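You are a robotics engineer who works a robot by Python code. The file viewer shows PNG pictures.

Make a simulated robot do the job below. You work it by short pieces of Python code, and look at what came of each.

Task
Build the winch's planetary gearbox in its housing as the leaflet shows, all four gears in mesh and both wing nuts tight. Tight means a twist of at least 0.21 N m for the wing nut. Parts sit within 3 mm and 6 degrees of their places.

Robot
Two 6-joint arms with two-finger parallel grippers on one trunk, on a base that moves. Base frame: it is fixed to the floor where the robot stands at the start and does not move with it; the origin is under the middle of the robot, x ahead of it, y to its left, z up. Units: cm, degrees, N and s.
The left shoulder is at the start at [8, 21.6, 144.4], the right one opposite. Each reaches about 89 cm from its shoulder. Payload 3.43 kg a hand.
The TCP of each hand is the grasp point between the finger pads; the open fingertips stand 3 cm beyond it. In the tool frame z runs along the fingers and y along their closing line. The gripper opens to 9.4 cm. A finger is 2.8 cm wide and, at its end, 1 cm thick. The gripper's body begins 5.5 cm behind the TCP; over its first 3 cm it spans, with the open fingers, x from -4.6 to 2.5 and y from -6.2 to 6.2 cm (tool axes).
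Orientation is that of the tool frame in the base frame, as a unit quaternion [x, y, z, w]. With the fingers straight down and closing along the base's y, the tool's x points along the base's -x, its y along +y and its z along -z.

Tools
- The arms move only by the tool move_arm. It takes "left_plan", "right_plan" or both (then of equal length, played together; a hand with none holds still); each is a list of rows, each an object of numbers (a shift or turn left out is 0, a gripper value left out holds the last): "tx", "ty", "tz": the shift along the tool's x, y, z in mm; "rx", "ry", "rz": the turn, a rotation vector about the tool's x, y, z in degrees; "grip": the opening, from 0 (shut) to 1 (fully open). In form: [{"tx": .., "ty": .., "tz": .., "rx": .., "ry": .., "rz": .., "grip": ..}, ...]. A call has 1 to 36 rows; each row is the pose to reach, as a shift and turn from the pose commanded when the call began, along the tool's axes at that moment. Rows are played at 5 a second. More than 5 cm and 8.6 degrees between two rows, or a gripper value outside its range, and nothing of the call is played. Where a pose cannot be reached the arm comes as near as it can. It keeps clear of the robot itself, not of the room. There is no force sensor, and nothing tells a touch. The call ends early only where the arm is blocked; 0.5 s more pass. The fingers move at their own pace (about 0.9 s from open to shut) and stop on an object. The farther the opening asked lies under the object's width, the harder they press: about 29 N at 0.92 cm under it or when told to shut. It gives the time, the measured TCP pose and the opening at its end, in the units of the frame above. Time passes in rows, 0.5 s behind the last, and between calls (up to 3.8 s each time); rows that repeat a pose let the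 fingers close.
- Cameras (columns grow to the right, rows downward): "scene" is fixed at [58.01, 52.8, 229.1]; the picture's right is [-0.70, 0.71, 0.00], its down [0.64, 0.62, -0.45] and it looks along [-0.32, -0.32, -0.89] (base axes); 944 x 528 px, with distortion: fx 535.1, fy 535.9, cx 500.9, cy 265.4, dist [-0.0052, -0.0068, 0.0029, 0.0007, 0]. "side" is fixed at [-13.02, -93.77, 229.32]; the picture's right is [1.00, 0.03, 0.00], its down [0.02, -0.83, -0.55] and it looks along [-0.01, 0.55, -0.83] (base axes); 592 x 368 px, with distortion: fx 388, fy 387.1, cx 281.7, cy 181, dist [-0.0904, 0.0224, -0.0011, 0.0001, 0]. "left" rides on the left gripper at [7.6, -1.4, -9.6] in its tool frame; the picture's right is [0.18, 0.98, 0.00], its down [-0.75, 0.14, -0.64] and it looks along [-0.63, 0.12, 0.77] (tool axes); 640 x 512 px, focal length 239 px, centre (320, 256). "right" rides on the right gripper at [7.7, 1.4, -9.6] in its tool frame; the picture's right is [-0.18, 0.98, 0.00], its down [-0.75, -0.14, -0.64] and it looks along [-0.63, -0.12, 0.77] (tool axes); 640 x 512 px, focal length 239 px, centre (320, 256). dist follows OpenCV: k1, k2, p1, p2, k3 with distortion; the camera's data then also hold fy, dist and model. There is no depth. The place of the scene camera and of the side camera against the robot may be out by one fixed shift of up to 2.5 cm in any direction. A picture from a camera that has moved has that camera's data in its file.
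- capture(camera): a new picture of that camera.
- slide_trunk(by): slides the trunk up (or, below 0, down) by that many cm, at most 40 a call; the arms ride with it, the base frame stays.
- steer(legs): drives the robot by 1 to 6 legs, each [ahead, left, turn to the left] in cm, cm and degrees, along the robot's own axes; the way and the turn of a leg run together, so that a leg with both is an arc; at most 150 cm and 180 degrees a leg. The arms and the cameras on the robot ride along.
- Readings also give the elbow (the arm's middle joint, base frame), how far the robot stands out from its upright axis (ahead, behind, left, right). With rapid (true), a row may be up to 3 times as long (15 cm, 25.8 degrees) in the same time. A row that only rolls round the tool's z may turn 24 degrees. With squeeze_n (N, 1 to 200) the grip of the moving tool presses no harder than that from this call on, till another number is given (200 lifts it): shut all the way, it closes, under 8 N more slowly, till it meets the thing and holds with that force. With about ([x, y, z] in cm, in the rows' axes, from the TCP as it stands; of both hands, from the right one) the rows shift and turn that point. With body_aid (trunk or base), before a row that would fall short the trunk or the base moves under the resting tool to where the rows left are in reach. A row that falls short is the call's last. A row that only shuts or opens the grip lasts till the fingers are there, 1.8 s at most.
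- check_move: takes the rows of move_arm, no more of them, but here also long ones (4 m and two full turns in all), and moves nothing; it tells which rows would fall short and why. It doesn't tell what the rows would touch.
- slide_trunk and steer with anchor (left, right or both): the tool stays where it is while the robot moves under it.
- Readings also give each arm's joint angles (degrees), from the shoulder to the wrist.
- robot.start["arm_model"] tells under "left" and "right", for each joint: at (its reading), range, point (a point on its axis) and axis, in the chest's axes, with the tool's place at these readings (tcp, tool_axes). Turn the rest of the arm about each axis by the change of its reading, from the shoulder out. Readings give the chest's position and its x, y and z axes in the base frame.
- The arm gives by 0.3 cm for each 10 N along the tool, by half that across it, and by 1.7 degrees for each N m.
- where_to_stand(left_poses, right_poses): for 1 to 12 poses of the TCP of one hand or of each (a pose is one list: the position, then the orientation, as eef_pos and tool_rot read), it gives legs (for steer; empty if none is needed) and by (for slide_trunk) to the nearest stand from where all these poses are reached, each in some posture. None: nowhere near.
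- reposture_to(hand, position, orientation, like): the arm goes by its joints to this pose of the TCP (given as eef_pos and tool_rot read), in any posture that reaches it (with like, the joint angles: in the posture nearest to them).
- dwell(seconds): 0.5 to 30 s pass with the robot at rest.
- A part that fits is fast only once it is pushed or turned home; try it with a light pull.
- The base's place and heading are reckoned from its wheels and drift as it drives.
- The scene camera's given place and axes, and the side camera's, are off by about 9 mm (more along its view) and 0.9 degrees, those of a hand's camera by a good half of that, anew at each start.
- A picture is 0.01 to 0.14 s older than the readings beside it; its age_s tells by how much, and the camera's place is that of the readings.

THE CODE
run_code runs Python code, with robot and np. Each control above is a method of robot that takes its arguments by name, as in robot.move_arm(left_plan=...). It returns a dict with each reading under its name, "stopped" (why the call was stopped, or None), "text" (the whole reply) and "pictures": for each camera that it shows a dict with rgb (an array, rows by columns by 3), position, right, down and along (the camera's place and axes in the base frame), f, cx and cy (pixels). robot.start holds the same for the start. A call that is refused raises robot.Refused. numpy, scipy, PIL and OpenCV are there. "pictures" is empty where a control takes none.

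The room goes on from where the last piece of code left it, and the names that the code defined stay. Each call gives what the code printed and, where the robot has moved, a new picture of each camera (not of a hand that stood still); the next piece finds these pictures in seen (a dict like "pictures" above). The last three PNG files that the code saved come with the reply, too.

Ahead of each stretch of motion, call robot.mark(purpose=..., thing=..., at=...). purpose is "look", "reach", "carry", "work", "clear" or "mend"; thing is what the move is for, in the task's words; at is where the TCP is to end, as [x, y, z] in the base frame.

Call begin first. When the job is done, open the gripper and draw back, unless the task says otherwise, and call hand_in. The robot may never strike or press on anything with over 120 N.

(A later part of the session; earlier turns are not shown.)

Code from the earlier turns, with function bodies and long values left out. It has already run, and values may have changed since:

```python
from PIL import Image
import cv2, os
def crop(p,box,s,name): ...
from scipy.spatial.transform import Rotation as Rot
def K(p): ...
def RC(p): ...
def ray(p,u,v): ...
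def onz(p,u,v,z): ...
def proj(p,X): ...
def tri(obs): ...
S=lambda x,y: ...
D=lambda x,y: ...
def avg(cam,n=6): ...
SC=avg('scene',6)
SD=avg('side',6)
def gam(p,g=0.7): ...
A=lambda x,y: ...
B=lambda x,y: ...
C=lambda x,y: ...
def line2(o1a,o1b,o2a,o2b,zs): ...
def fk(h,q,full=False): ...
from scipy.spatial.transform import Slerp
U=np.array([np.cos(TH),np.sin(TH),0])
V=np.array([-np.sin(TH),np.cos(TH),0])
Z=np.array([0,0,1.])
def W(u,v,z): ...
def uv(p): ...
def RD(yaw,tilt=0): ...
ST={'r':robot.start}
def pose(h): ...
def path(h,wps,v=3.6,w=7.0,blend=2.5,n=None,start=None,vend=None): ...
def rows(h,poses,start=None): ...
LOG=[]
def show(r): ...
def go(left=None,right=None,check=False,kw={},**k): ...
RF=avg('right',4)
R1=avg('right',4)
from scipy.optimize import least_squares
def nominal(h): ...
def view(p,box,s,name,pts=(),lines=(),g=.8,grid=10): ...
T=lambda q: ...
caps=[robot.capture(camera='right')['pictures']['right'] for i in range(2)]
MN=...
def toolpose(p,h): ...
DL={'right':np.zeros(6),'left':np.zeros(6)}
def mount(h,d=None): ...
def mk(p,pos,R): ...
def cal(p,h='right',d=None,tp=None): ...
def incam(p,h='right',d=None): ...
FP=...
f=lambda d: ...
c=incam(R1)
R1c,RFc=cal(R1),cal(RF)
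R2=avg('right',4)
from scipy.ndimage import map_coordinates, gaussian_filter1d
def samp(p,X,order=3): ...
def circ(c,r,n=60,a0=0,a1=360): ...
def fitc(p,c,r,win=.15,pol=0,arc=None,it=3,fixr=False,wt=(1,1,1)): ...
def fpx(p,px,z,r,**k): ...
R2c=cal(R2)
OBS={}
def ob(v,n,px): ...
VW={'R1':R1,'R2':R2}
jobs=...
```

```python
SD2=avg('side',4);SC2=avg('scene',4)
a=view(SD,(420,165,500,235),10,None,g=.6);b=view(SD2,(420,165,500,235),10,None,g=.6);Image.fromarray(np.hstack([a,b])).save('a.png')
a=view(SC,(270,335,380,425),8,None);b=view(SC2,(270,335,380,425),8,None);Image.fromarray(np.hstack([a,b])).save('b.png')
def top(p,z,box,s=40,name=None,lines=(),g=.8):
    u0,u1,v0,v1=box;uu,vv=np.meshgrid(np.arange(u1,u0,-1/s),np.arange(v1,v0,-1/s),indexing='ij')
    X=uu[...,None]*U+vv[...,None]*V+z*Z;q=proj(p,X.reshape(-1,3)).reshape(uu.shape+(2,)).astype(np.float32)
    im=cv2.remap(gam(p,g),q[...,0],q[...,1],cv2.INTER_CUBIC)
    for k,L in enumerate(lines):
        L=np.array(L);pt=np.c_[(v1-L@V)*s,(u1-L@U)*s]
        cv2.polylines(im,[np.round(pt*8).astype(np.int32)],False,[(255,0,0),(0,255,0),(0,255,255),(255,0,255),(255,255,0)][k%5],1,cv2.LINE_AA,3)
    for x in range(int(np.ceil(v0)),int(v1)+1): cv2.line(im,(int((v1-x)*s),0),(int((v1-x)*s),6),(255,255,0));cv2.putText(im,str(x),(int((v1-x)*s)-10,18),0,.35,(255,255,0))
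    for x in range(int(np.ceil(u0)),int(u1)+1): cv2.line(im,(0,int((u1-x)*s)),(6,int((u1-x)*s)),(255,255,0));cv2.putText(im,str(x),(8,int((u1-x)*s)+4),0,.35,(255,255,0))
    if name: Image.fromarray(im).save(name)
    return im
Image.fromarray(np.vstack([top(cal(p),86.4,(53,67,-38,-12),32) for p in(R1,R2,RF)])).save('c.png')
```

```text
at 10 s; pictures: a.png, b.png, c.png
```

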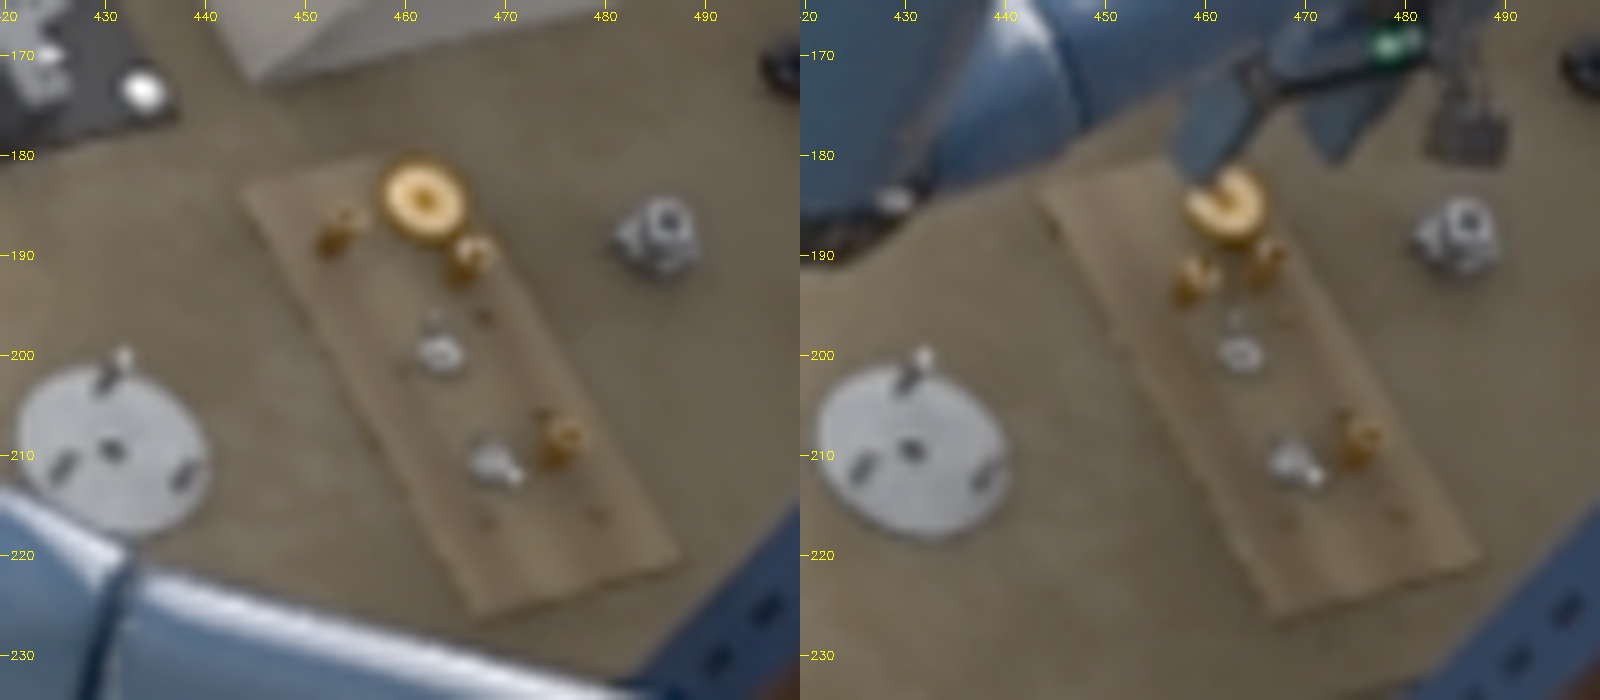

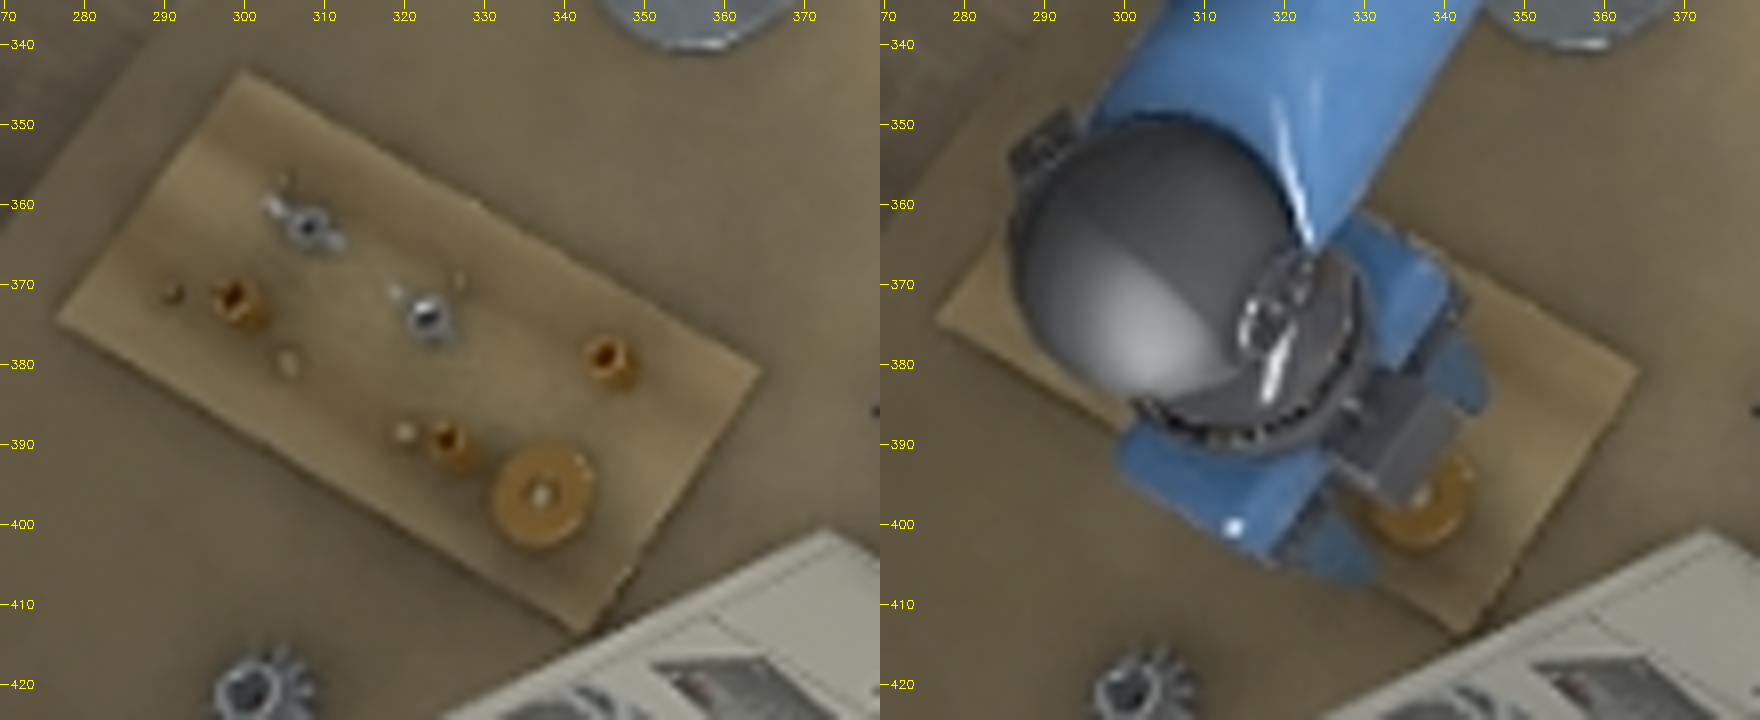

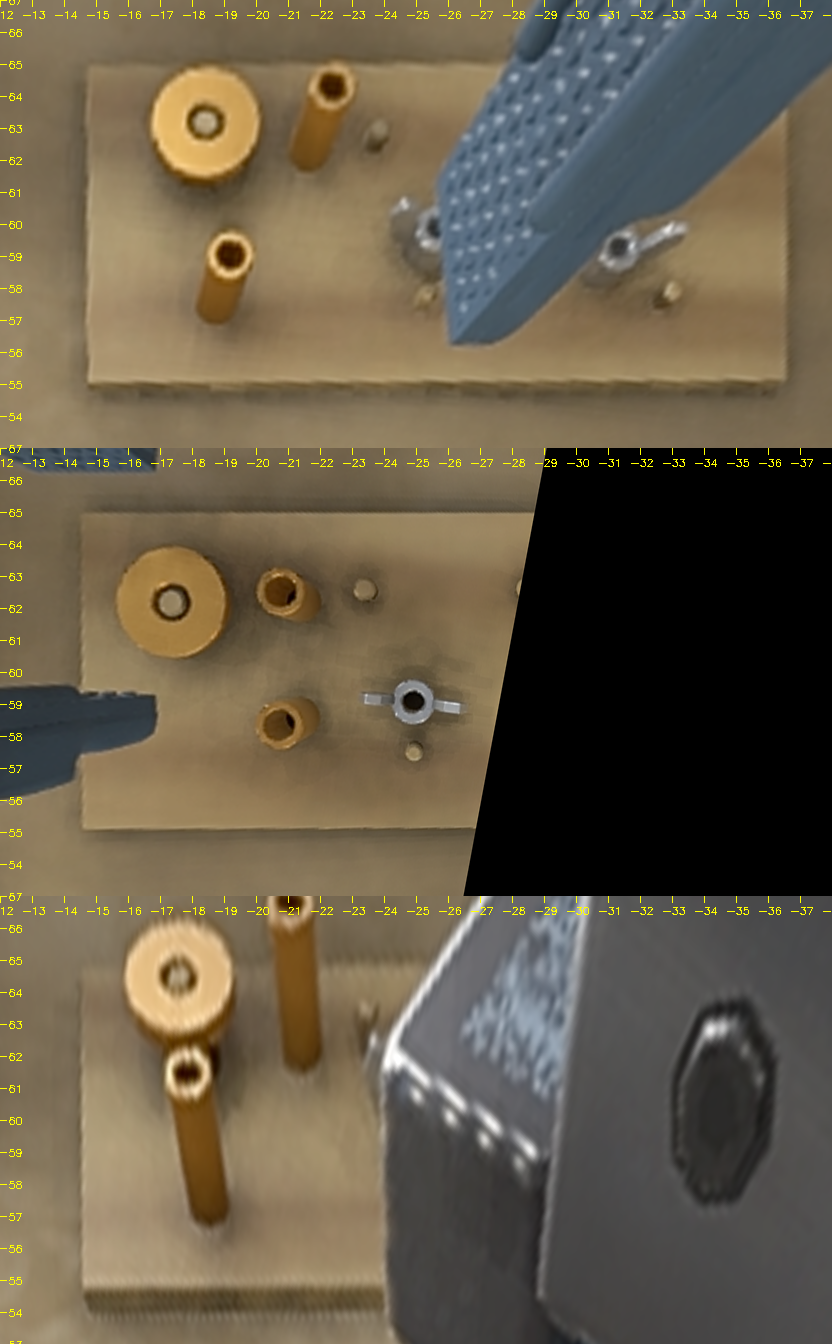

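```python
OBS['b1old']={'R1':OBS['b1'].pop('R1')}
f_=fpx(R2c,(523,291.5),91.3,.21,pol=1,win=.1,arc=[(40,220)],fixr=True);print(f_['px'],uv(f_['c']))
f_=fitc(R2c,W(47,-.7,89.7),5.566,pol=0,win=.4,arc=[(130,315)],fixr=True);print(f_['px'],uv(f_['c']),f_['mad'],f_['n']);ob('R2','ring',f_['px'])
FP['right']+= [((1.4,-2.445,3),(264,211.3)),((-1.4,-2.445,3),(277.3,246.5)),((1.4,2.445,3),(349.3,196.7))]
RD_={'R1':LOG[2],'R2':LOG[3]}
HAND={}
def tp_mix(v):
    h=HAND.get(v,'right');t,R=toolpose(VW[v],h);r=RD_.get(v)
    if r is None: return t,R
    t2=np.array(r[h+'_eef_pos']);R2_=Rot.from_quat(r[h+'_tool_rot'])
    return (t+t2)/2,Rot.concatenate([R,R2_]).mean()
LM={};DV={}
SAMEXY=[('ring','shaft')];SAMEZ=[('bolt1','bolt2'),('bolt1','bolt3'),('bolt1','bolt4'),('studR','studL'),('b1','b2'),('b1old','b2'),('b3','b2')]
def pj(pos,R,X): 
    c=R.inv().apply(np.array(X)-pos);return c[...,:2]/c[...,2:]*239.1+np.array([319.5,255.5])
def ba(sp=.05,sr=.1,verbose=True):
    vs=[v for v in VW if any(v in o for o in OBS.values())];ns=list(OBS);tp={v:tp_mix(v) for v in vs}
    for n in ns:
        if n not in LM:
            o=OBS[n];LM[n]=tri([(cam(v),*px) for v,px in o.items()])[0] if len(o)>1 else onz(cam(list(o)[0]),*list(o.values())[0],88.8)
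    hs=['right','left'];x0=np.r_[DL['right'],DL['left'],np.concatenate([DV.get(v,np.zeros(6)) for v in vs]),np.concatenate([LM[n] for n in ns])]
    def un(x): return {'right':x[:6],'left':x[6:12]},{v:x[12+6*i:18+6*i] for i,v in enumerate(vs)},{n:x[12+6*len(vs)+3*i:][:3] for i,n in enumerate(ns)}
    byv={v:[n for n in ns if v in OBS[n]] for v in vs};pxs={v:np.array([OBS[n][v] for n in byv[v]]) for v in vs}
    def f(x,rep=False):
        d,dv,L=un(x);out=[];M={h:mount(h,d[h]) for h in hs}
        for v in vs:
            t,R=tp[v];t=t+dv[v][:3];R=Rot.from_rotvec(np.radians(dv[v][3:]))*R;mp,mr=M[HAND.get(v,'right')]
            e=pj(t+R.apply(mp),R*mr,np.array([L[n] for n in byv[v]]))+.5-pxs[v];out+=[e.ravel()/.25,dv[v][:3]/sp,dv[v][3:]/sr]
            if rep:print(v,'dv',dv[v],'rms %.2f'%np.sqrt((e**2).mean()),{n:np.round(a,1).tolist() for n,a in zip(byv[v],e) if abs(a).max()>.6})
        for h in hs:
            out+=[d[h][:3]/.35,d[h][3:]/.35]
            if h in FP: out.append((pj(*M[h],np.array([a for a,b in FP[h]]))+.5-np.array([b for a,b in FP[h]])).ravel()/1.2)
        for a,b in SAMEXY:
            if a in L and b in L: out.append((L[a]-L[b])[:2]/.005)
        for a,b in SAMEZ:
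            if a in L and b in L: out.append((L[a]-L[b])[2:]/.005)
        out.append(np.array([(L[n][2]-LM[n][2])/3 for n in ns]))
        return np.concatenate(out)
    s=least_squares(f,x0,loss='soft_l1',f_scale=2);d,dv,L=un(s.x)
    if verbose:f(s.x,True)
    DL.update(d);DV.update(dv);LM.update(L);print('mount',DL)
    if verbose:
        for n in ns:print(' ',n,uv(L[n]),len(OBS[n]))
def tpv(v):
    t,R=tp_mix(v);dv=DV.get(v,np.zeros(6));return t+dv[:3],Rot.from_rotvec(np.radians(dv[3:]))*R
def cam(v): return cal(VW[v],HAND.get(v,'right'),tp=tpv(v))
ba()
for v in VW: print(v,tpv(v)[0]-toolpose(VW[v],'right')[0],tpv(v)[0]-RD_[v]['right_eef_pos'],np.degrees((toolpose(VW[v],'right')[1]*Rot.from_quat(RD_[v]['right_tool_rot']).inv()).as_rotvec()))
```

```text
[523.05 292.35] [47.1  -8.82 91.3 ]
[486.32 332.67] [47.01 -0.6  89.7 ] 0.028003719753120215 56
R1 dv [-0.    0.02 -0.02  0.01  0.01 -0.02] rms 0.04 {}
R2 dv [ 0.   -0.02  0.02 -0.   -0.    0.04] rms 0.05 {}
mount {'right': array([-0.  ,  0.47,  0.27, -0.2 , -0.  , -0.32]), 'left': array([-0.,  0., -0.,  0.,  0.,  0.])}
  washer [ 61.92 -18.09  87.89] 2
  b1 [ 58.51 -21.43  88.86] 1
  b2 [ 62.11 -21.47  88.86] 2
  g2 [ 71.53 -22.18  88.5 ] 2
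  bolt1 [41.06 -9.26 87.  ] 2
  bolt2 [52.97 -9.19 87.  ] 2
  studR [47.52 -8.22 88.8 ] 1
  pinA [ 44.47 -22.66  88.8 ] 1
  nutA [ 59.07 -25.    87.57] 2
  ring [46.94 -0.83 89.82] 2
  shaft [46.94 -0.83 92.61] 1
  sun [ 82.76 -15.65  88.8 ] 1
  b1old [ 57.37 -18.63  88.86] 1
R1 [-0.02 -0.01  0.01] [ 0.02  0.05 -0.06] [-0.02  0.    0.  ]
R2 [-0.05 -0.04  0.02] [0.06 0.   0.03] [ 0.24 -0.01  0.03]
at 10 s; pictures: none, as the robot has not moved
```

```python
EST={}
def pose(h):
    if h in EST and EST[h][0] is ST['r']: return EST[h][1]
    r=ST['r']; return np.array(r[h+'_eef_pos'],float),Rot.from_quat(r[h+'_tool_rot'])
def setest(v): EST[HAND.get(v,'right')]=(ST['r'],tpv(v))
def snap(v,h='right',n=3):
    VW[v]=avg(h,n);HAND[v]=h;RD_[v]=ST['r'];setest(v);return cam(v)
def grip(h,g,n=1,**kw): return show(robot.move_arm(**{h+'_plan':[{'grip':g}]*n},**kw))
def show(r):
    ST['r']=r;LOG.append(r)
    for h in ACT:
        p,R=pose(h);m=R.as_matrix()
        print('t',r['t'],r['stopped'],h,'uvz',uv(p),'yaw %.1f'%np.degrees(np.arctan2(-m[0,1],m[1,1])),'tilt',np.round(np.degrees(m[:2,2]),1),'grip',r[h+'_grip_width'],r[h+'_joint angles'],'chest z',r['chest position'][2])
    return r
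ACT=['right']
setest('R2')
tgt=LM['washer']*[1,1,0]+[0,0,90.2]
robot.mark(purpose='reach',thing='thrust washer',at=list(tgt))
go(right=[(tgt,RD(106),.46)],v=2)
grip('right',0,squeeze_n=20)
c=snap('R3')
view(VW['R3'],(180,60,460,300),5,'a.png',lines=[proj(c,circ(LM['washer'],1.55))])
```

```text
t 11.6 None right uvz [ 61.86 -18.18  90.02] yaw 106.3 tilt [-0.1  0.4] grip 4.41 [13.9, -3.0, 0.0, 97.2, 0.4, -94.3, -81.8] chest z 148.37
t 13.0 None right uvz [ 61.89 -18.17  90.06] yaw 106.3 tilt [-0.1  0.4] grip 3.08 [13.9, -2.9, 0.0, 97.2, 0.3, -94.4, -81.8] chest z 148.37
at 13 s; pictures: scene, right, side, a.png
```

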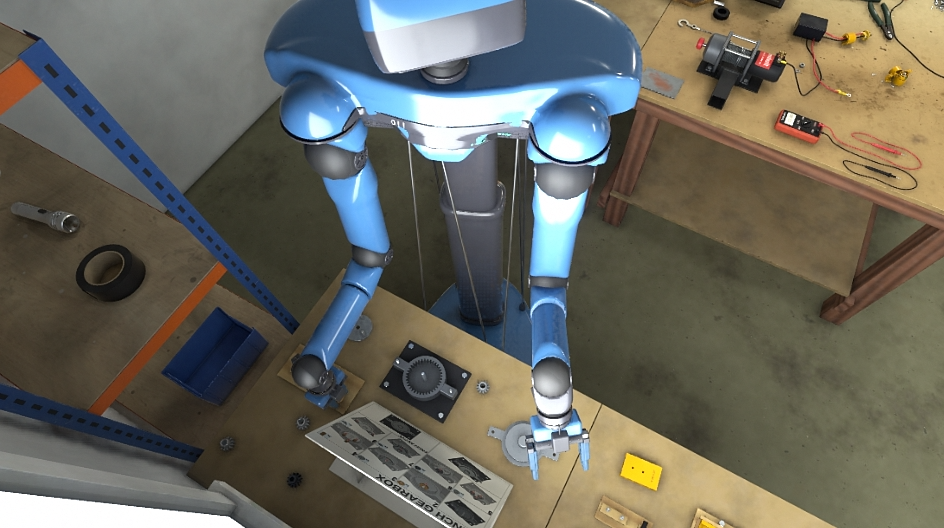

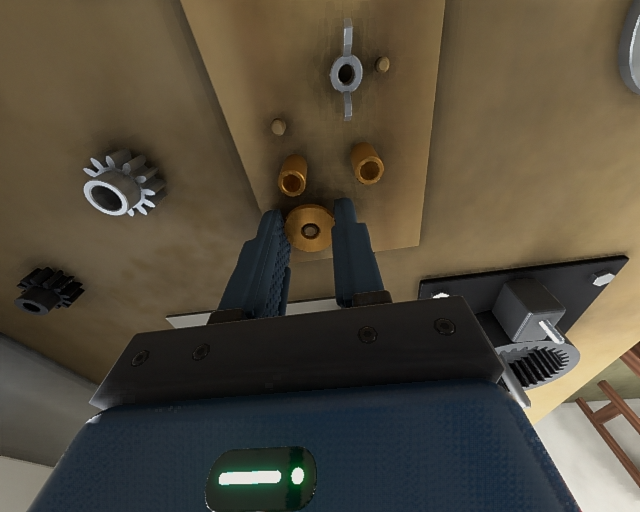

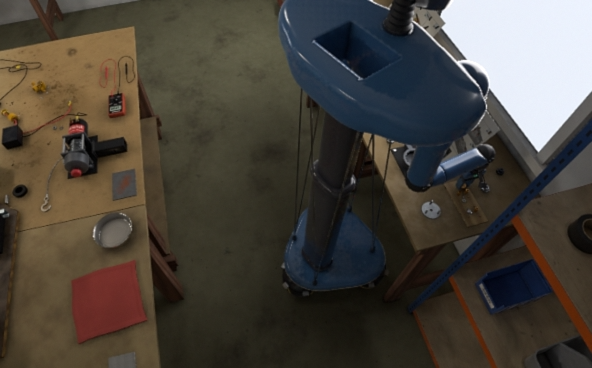

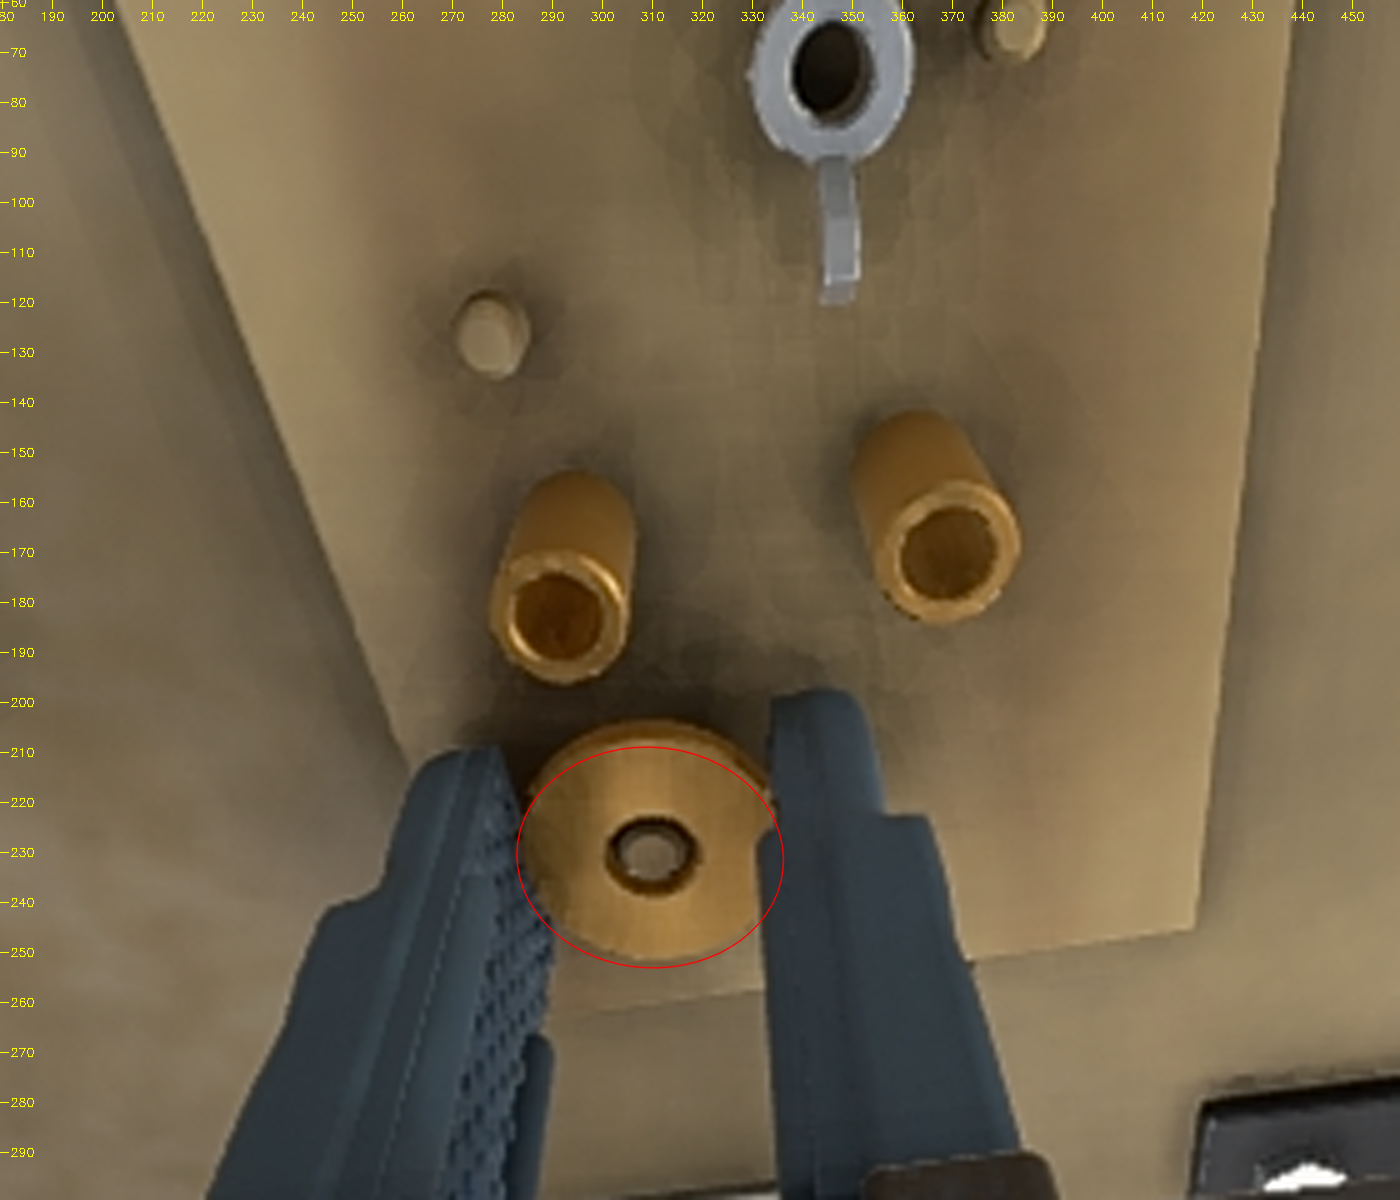

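```python
CIR={'b1':(.43,-1),'b2':(.43,-1),'g2':(.95,1),'bolt1':(.64,1),'bolt2':(.64,1),'nutA':(.33,-1),'sun':(.52,-1),'shaft':(.32,1),'ring':(5.57,0),'studR':(.21,1)}
def track(v,names,**k):
    c=cam(v);Ls=[]
    for n in names:
        r,pol=CIR[n]
        try: f_=fitc(c,LM[n],r,pol=pol,**{'win':.3 if n=='ring' else .15,**k})
        except Exception as e: print(n,'fail');continue
        good=f_['mad']<.03 and f_['n']>(45 if 'arc' not in k else 15) and abs(f_['r']-r)<.07
        print(' ',n,'d',uv(f_['c']-LM[n])[:2],'r %.3f mad %.3f n %d'%(f_['r'],f_['mad'],f_['n']),'' if good else 'REJ')
        if good: ob(v,n,f_['px']);Ls.append(f_['line'])
    return Ls
LM['studR']=W(47.05,-8.87,91.2);LM['sun']=W(83.2,-15.5,88.5)
track('R3',['b1','b2','g2','bolt1','nutA','sun'])
ba(verbose=False);setest('R3')
SH=LM['shaft'].copy()
robot.mark(purpose='carry',thing='thrust washer',at=list(SH*[1,1,0]+[0,0,90.5]))
p,R=pose('right')
go(right=[(p+[0,0,3.5],RD(106)),(W(55,-15.5,96.6),RD(106)),(SH*[1,1,0]+[0,0,96.2],RD(106))])
c=snap('R4')
view(VW['R4'],(180,40,480,300),5,'a.png',lines=[proj(c,circ(LM['shaft'],.32)),proj(c,circ(LM['ring'],5.57))])
```

```text
b1 d [-0.03 -0.12] r 0.428 mad 0.006 n 90 
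  b2 d [-0.06 -0.12] r 0.416 mad 0.006 n 90 
  g2 d [-0.19 -0.09] r 0.933 mad 0.007 n 89 
  bolt1 d [ 0.18 -0.19] r 0.627 mad 0.024 n 85 
  nutA d [-0.02 -0.03] r 0.338 mad 0.011 n 90 
  sun d [-0.24 -0.1 ] r 0.501 mad 0.019 n 60 
mount {'right': array([ 0.01,  0.46,  0.22, -0.26,  0.08, -0.31]), 'left': array([-0.,  0., -0.,  0.,  0., -0.])}
t 15.4 None right uvz [46.92 -0.6  96.22] yaw 105.8 tilt [ 0.3 -0.2] grip 3.08 [-28.5, -9.7, 0.0, 114.7, -0.3, -105.0, -39.0] chest z 148.37
at 15 s; pictures: scene, right, side, a.png
```

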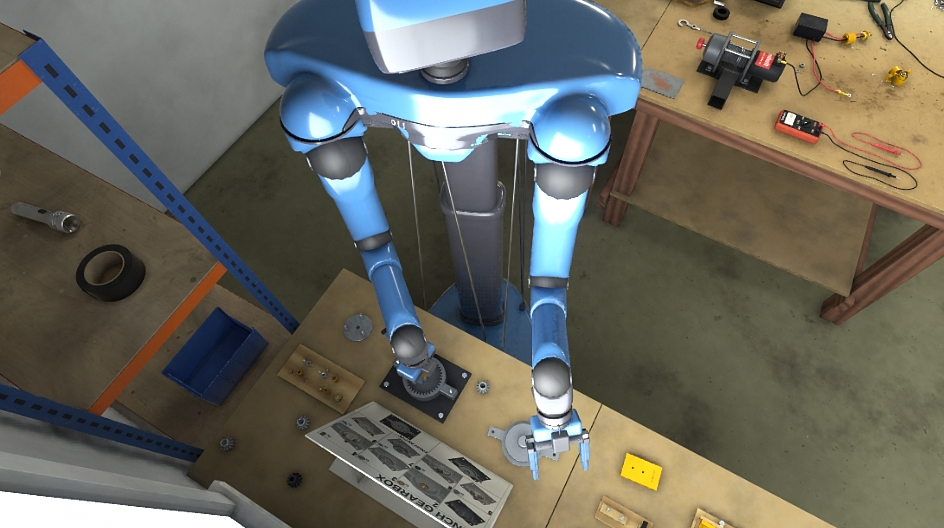

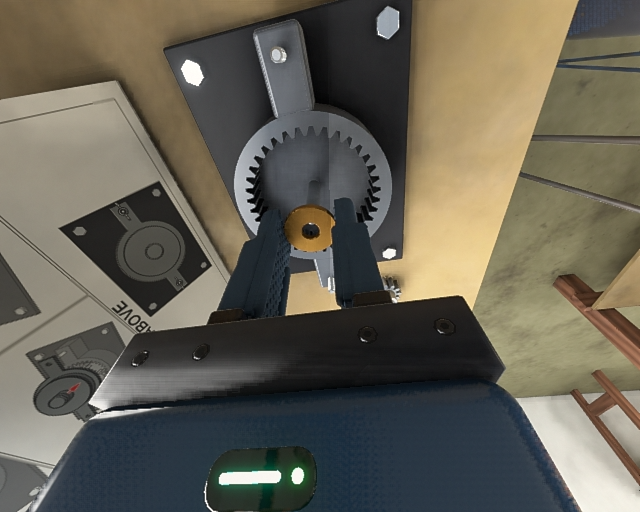

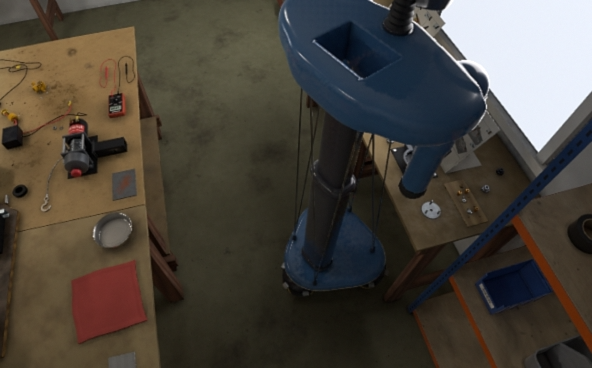

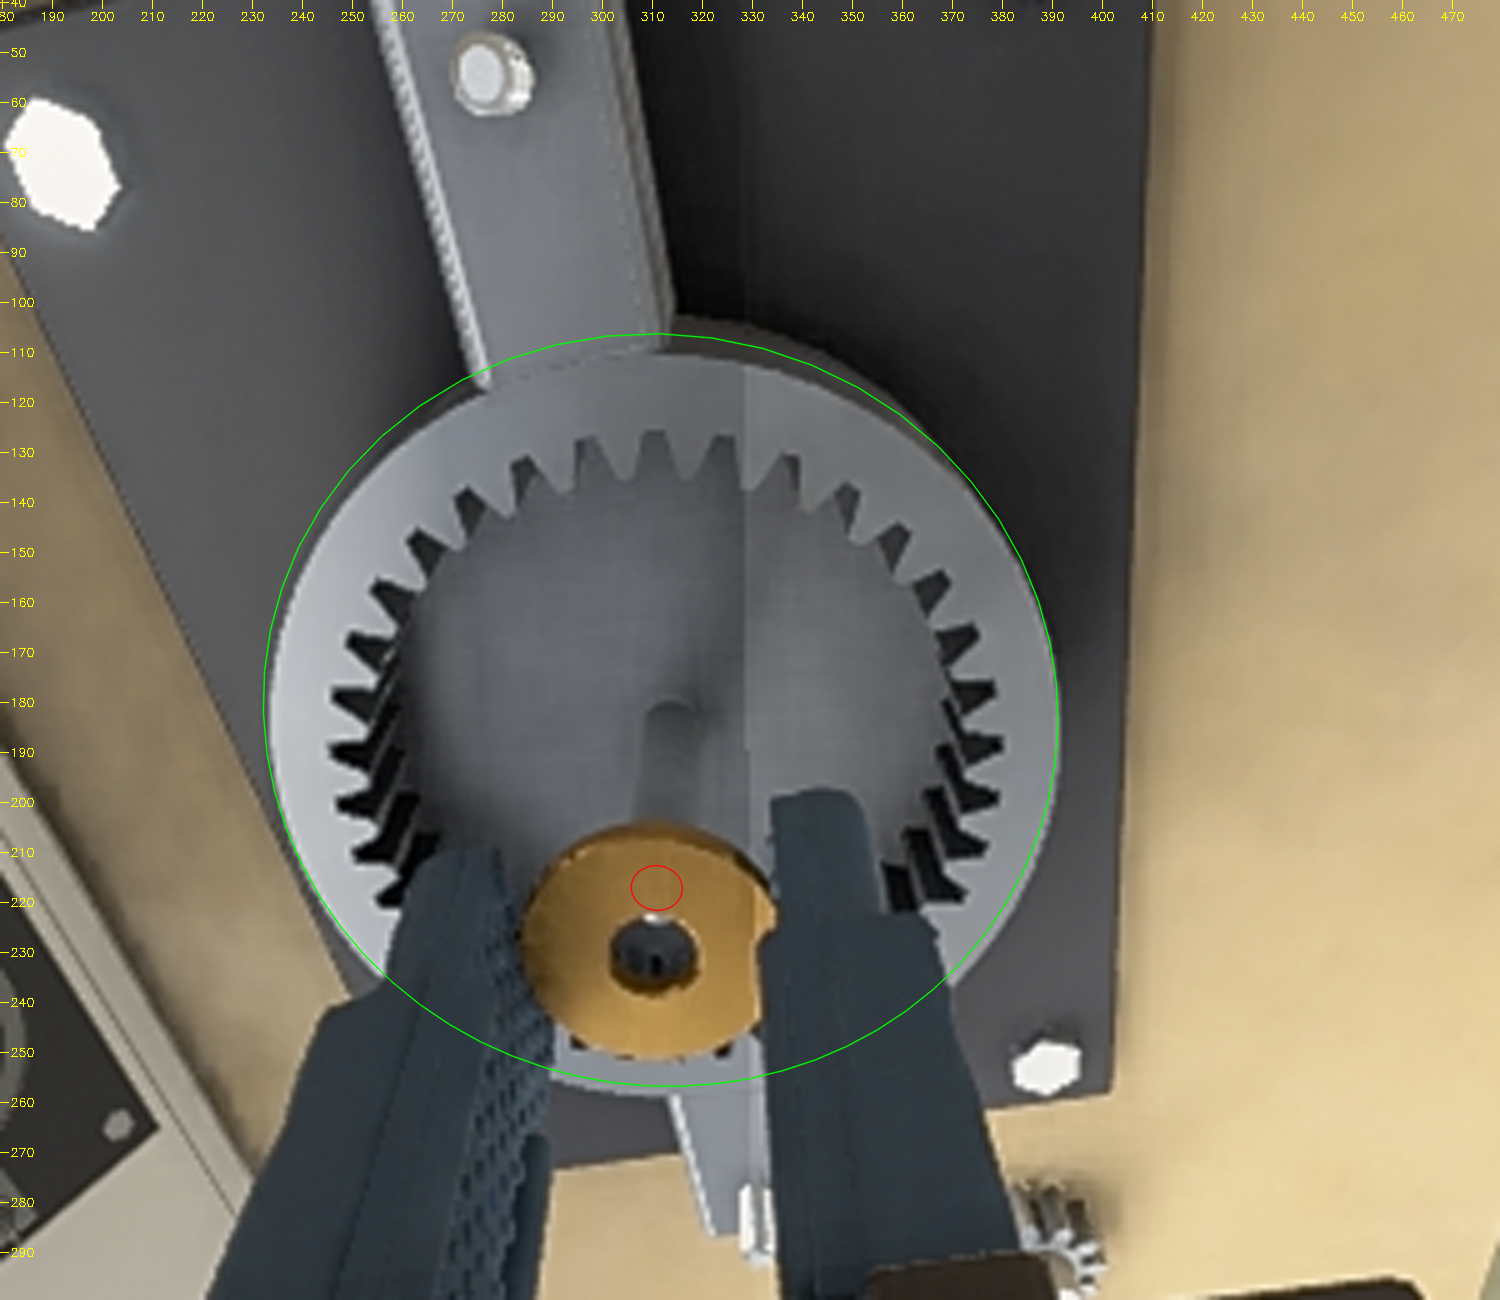

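```python
c=cam('R4')
CIR['bolt3']=(.64,1);LM['bolt3']=onz(c,389,253,87)
Ls=track('R4',['bolt1','bolt2','studR','bolt3'],win=.25)+track('R4',['ring'],arc=[(180,275),(297,395)],win=.35)
ob('R4','studR',fpx(c,(275.7,54.3),91.2,.21,pol=1,win=.1)['px'])
print(OBS['studR'])
ba()
for v in VW: print(v,uv(tpv(v)[0]-toolpose(VW[v],'right')[0]),uv(tpv(v)[0]-RD_[v]['right_eef_pos']),np.degrees((toolpose(VW[v],'right')[1]*Rot.from_quat(RD_[v]['right_tool_rot']).inv()).as_rotvec()))
view(VW['R4'],(150,0,430,300),4,'a.png',lines=Ls)
```

```text
bolt1 d [-0.04  0.19] r 0.631 mad 0.017 n 90 
  bolt2 d [-0.04  0.21] r 0.611 mad 0.018 n 90 
  studR d [-0.02  0.17] r 0.203 mad 0.005 n 88 
  bolt3 d [0.01 0.03] r 0.649 mad 0.025 n 90 
  ring d [-0.02  0.23] r 5.592 mad 0.005 n 65 
{'R1': array([398.65, 119.13]), 'R4': array([275.78,  54.32])}
R1 dv [-0.05  0.04 -0.01  0.04  0.03 -0.  ] rms 0.05 {}
R2 dv [ 0.01 -0.03 -0.02  0.05 -0.   -0.  ] rms 0.14 {}
R3 dv [ 0.02  0.03  0.05 -0.03  0.01  0.02] rms 0.09 {}
R4 dv [ 0.02 -0.04 -0.02 -0.01 -0.04 -0.02] rms 0.06 {}
mount {'right': array([ 0.04,  0.48,  0.15, -0.28,  0.13, -0.17]), 'left': array([-0.,  0., -0.,  0.,  0., -0.])}
  washer [ 61.93 -18.09  87.78] 2
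  b1 [ 58.46 -21.46  88.71] 2
  b2 [ 62.12 -21.5   88.71] 3
  g2 [ 71.67 -22.24  88.33] 3
  bolt1 [40.9  -9.13 86.91] 4
  bolt2 [52.92 -9.09 86.91] 3
  studR [46.91 -8.82 91.26] 2
  pinA [ 44.32 -22.64  88.8 ] 1
  nutA [ 59.03 -25.06  87.46] 3
  ring [46.88 -0.62 89.75] 3
  shaft [46.88 -0.62 92.55] 1
  sun [ 83.41 -15.51  88.4 ] 2
  b1old [ 57.38 -18.64  88.71] 1
  bolt3 [40.87  7.9  86.91] 1
R1 [-0.07  0.02  0.03] [-0.01  0.07 -0.04] [-0.02  0.    0.  ]
R2 [-0.06 -0.03 -0.02] [ 0.06 -0.02 -0.01] [ 0.24 -0.01  0.03]
R3 [ 0.05  0.02 -0.01] [0.01 0.02 0.11] [-0.09  0.09  0.07]
R4 [ 0.03  0.02 -0.03] [-0.01 -0.11 -0.01] [ 0.24  0.11 -0.13]
at 15 s; pictures: a.png
```

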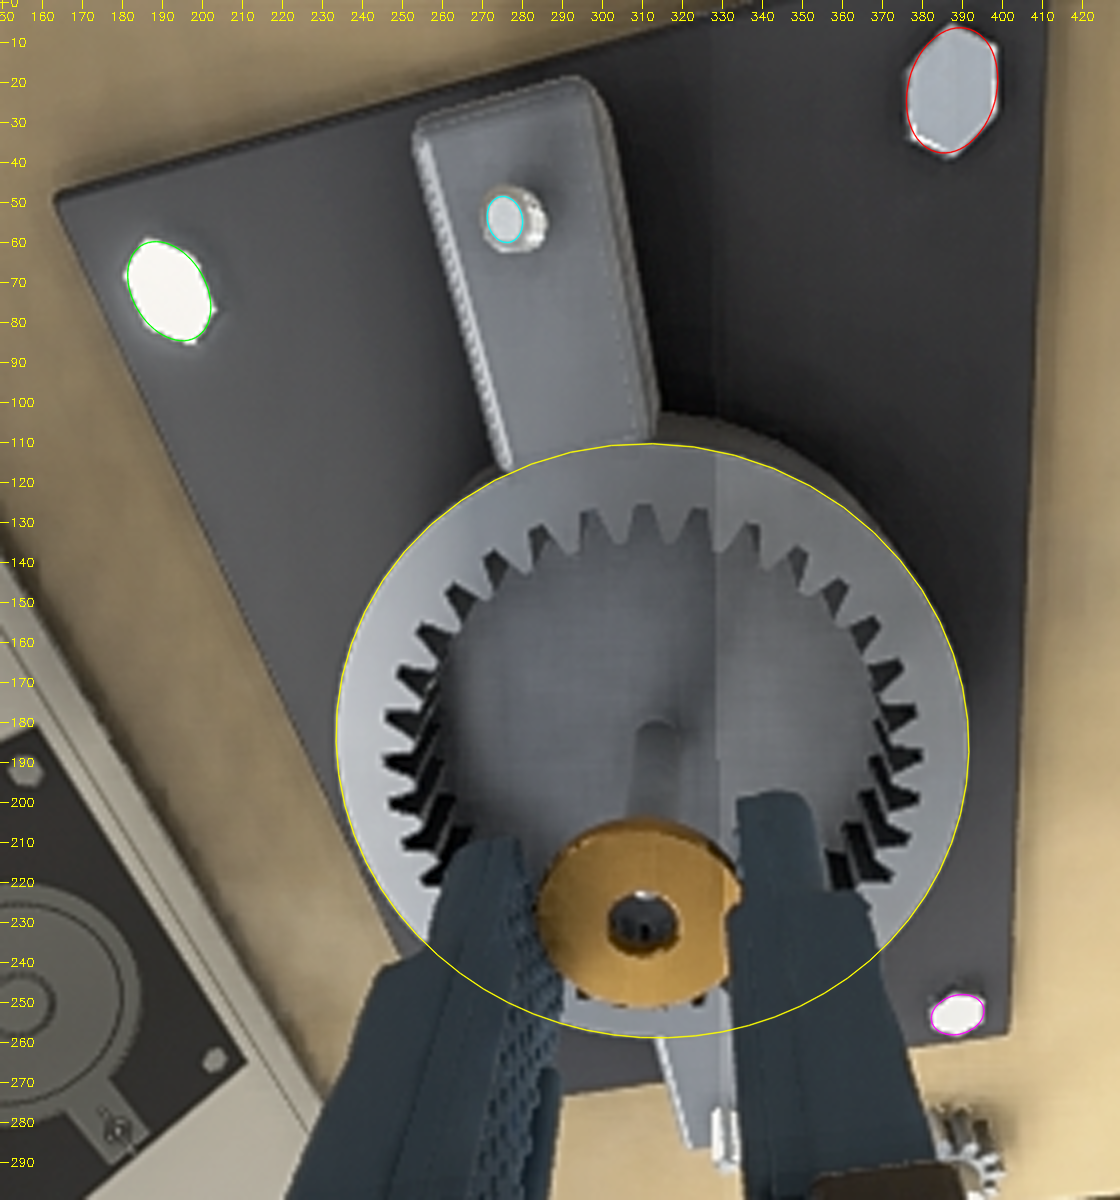

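```python
def intool(v,X): t,R=tpv(v);return R.inv().apply(np.array(X)-t)
def towor(v,x): t,R=tpv(v);return t+R.apply(x)
w3=intool('R3',LM['washer']);print('washer in tool (R3)',w3)
c=cam('R4');w4=towor('R4',w3)
f1=fitc(c,w4,.53,pol=-1,win=.12);f2=fitc(c,w4,1.55,pol=1,win=.12,arc=[(60,150),(235,335)])
for f_ in(f1,f2):print(uv(f_['c']),f_['r'],f_['mad'],intool('R4',f_['c']),'off shaft',uv(f_['c']-LM['shaft']))
Ls=[f1['line'],f2['line']]+[proj(c,circ(LM['shaft']*[1,1,0]+[0,0,z],.48)) for z in(87,)]+[proj(c,circ(LM['shaft'],.32))]
view(VW['R4'],(270,170,350,260),12,'a.png',lines=Ls)
c=cam('R1');view(R1,(470,80,550,125),16,'b.png',lines=[proj(c,circ(LM['shaft']*[1,1,0]+[0,0,z],.48)) for z in(87,92.3)])
c=cam('R3');view(VW['R3'],(270,190,350,260),12,'c.png',lines=[proj(c,circ(LM['washer']+[0,0,z],1.55)) for z in(0,-.3)])
```

```text
washer in tool (R3) [-0.04 -0.03  2.39]
[46.95 -0.62 93.82] 0.5608178977251074 0.01607380922112056 [-0.09 -0.03  2.39] off shaft [0.07 0.   1.27]
[46.95 -0.64 93.82] 1.5625150024007046 0.011215013613054214 [-0.07 -0.03  2.39] off shaft [ 0.07 -0.02  1.27]
at 15 s; pictures: a.png, b.png, c.png
```

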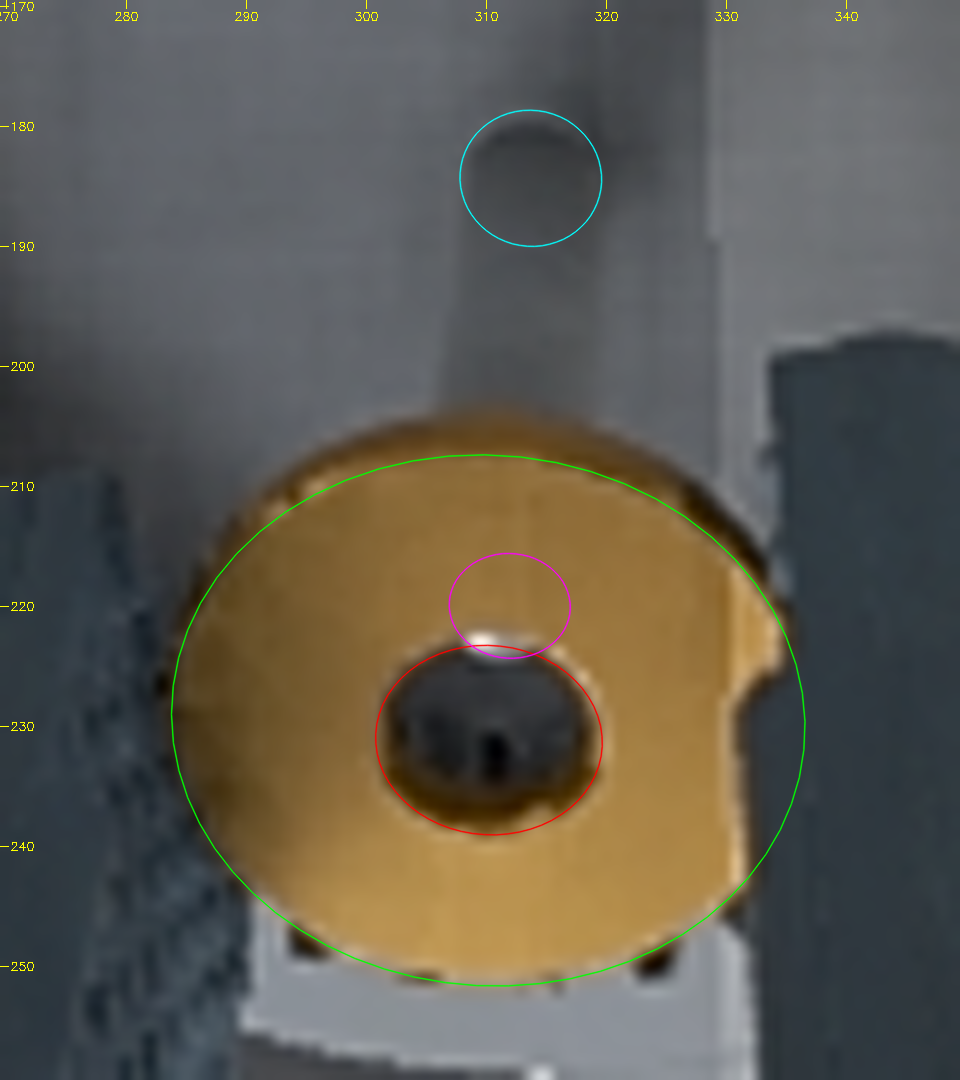

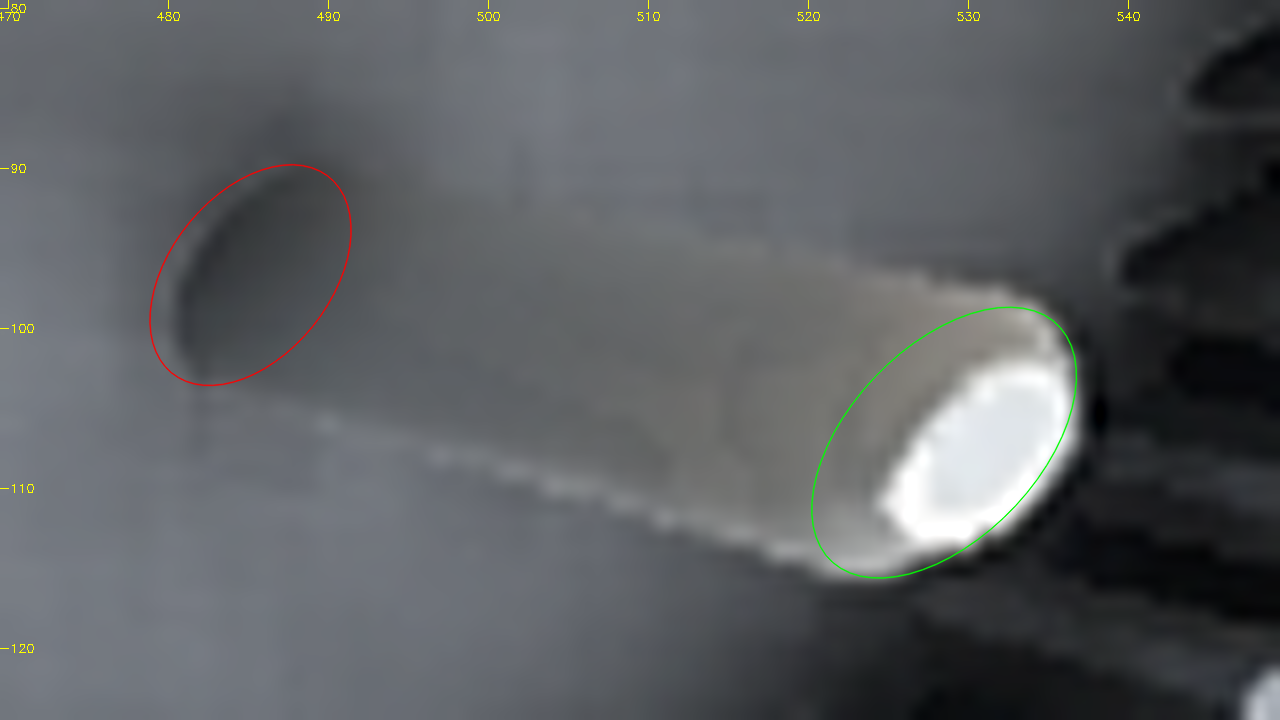

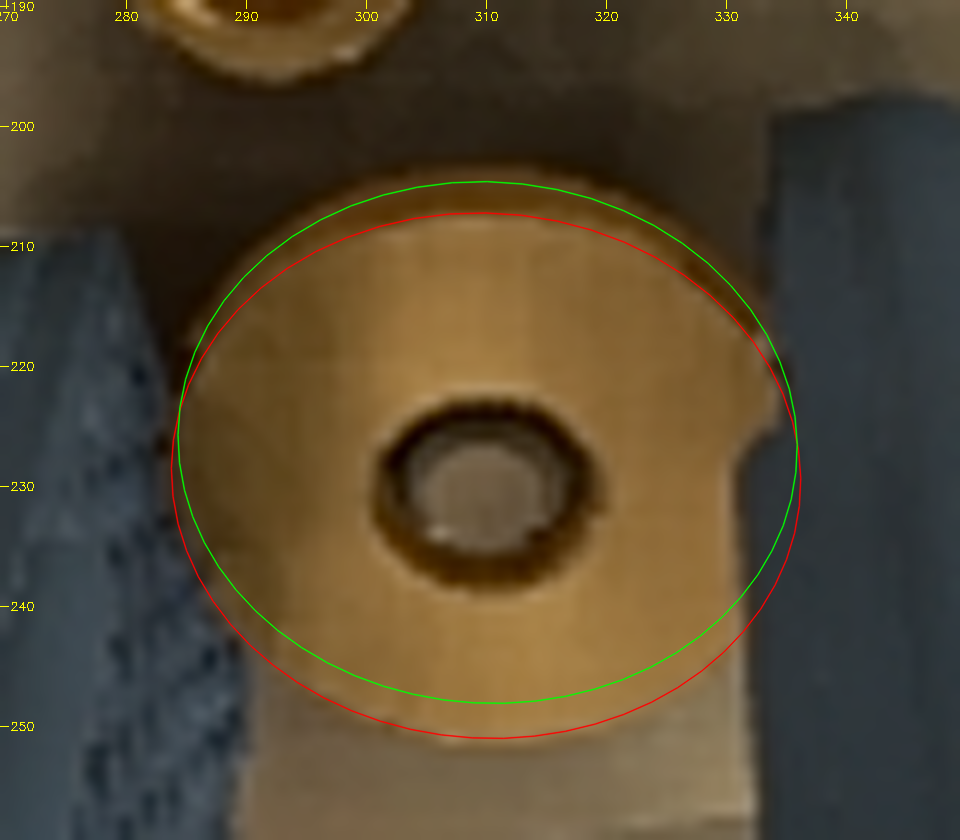

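```python
setest('R4')
def play(h,poses,**kw): return show(robot.move_arm(**{h+'_plan':rows(h,poses)},**kw))
def down(h,xy,zs,R=None,k=2,g=None,**kw):
    p,R_=pose(h);R=R or R_;sl=Slerp([0,1],Rot.concatenate([R_,R]));P=[]
    for i,z in enumerate(zs):
        a=min(1,(i+1)/k);P.append((np.r_[p[:2]+(np.array(xy)[:2]-p[:2])*a,z],sl([a])[0],g))
    return play(h,P,**kw)
Rt=RD(105.8);off=Rt.apply([-.08,-.03,2.39])
xy=LM['shaft']-off
down('right',xy,[95.9,95.6,95.3,95.0,94.6,94.0,93.2,92.3,91.5,90.8,90.45],Rt)
c=snap('R5');w=towor('R5',[-.08,-.03,2.39]);print(uv(w))
view(VW['R5'],(180,100,440,310),5,'a.png',lines=[proj(c,circ(w,1.56))])
```

```text
t 17.8 None right uvz [46.98 -0.77 90.36] yaw 105.9 tilt [-0.2  0.1] grip 3.08 [-28.3, -10.3, 0.0, 104.9, 0.2, -94.5, -39.1] chest z 148.37
[47.   -0.61 88.05]
at 18 s; pictures: scene, right, side, a.png
```

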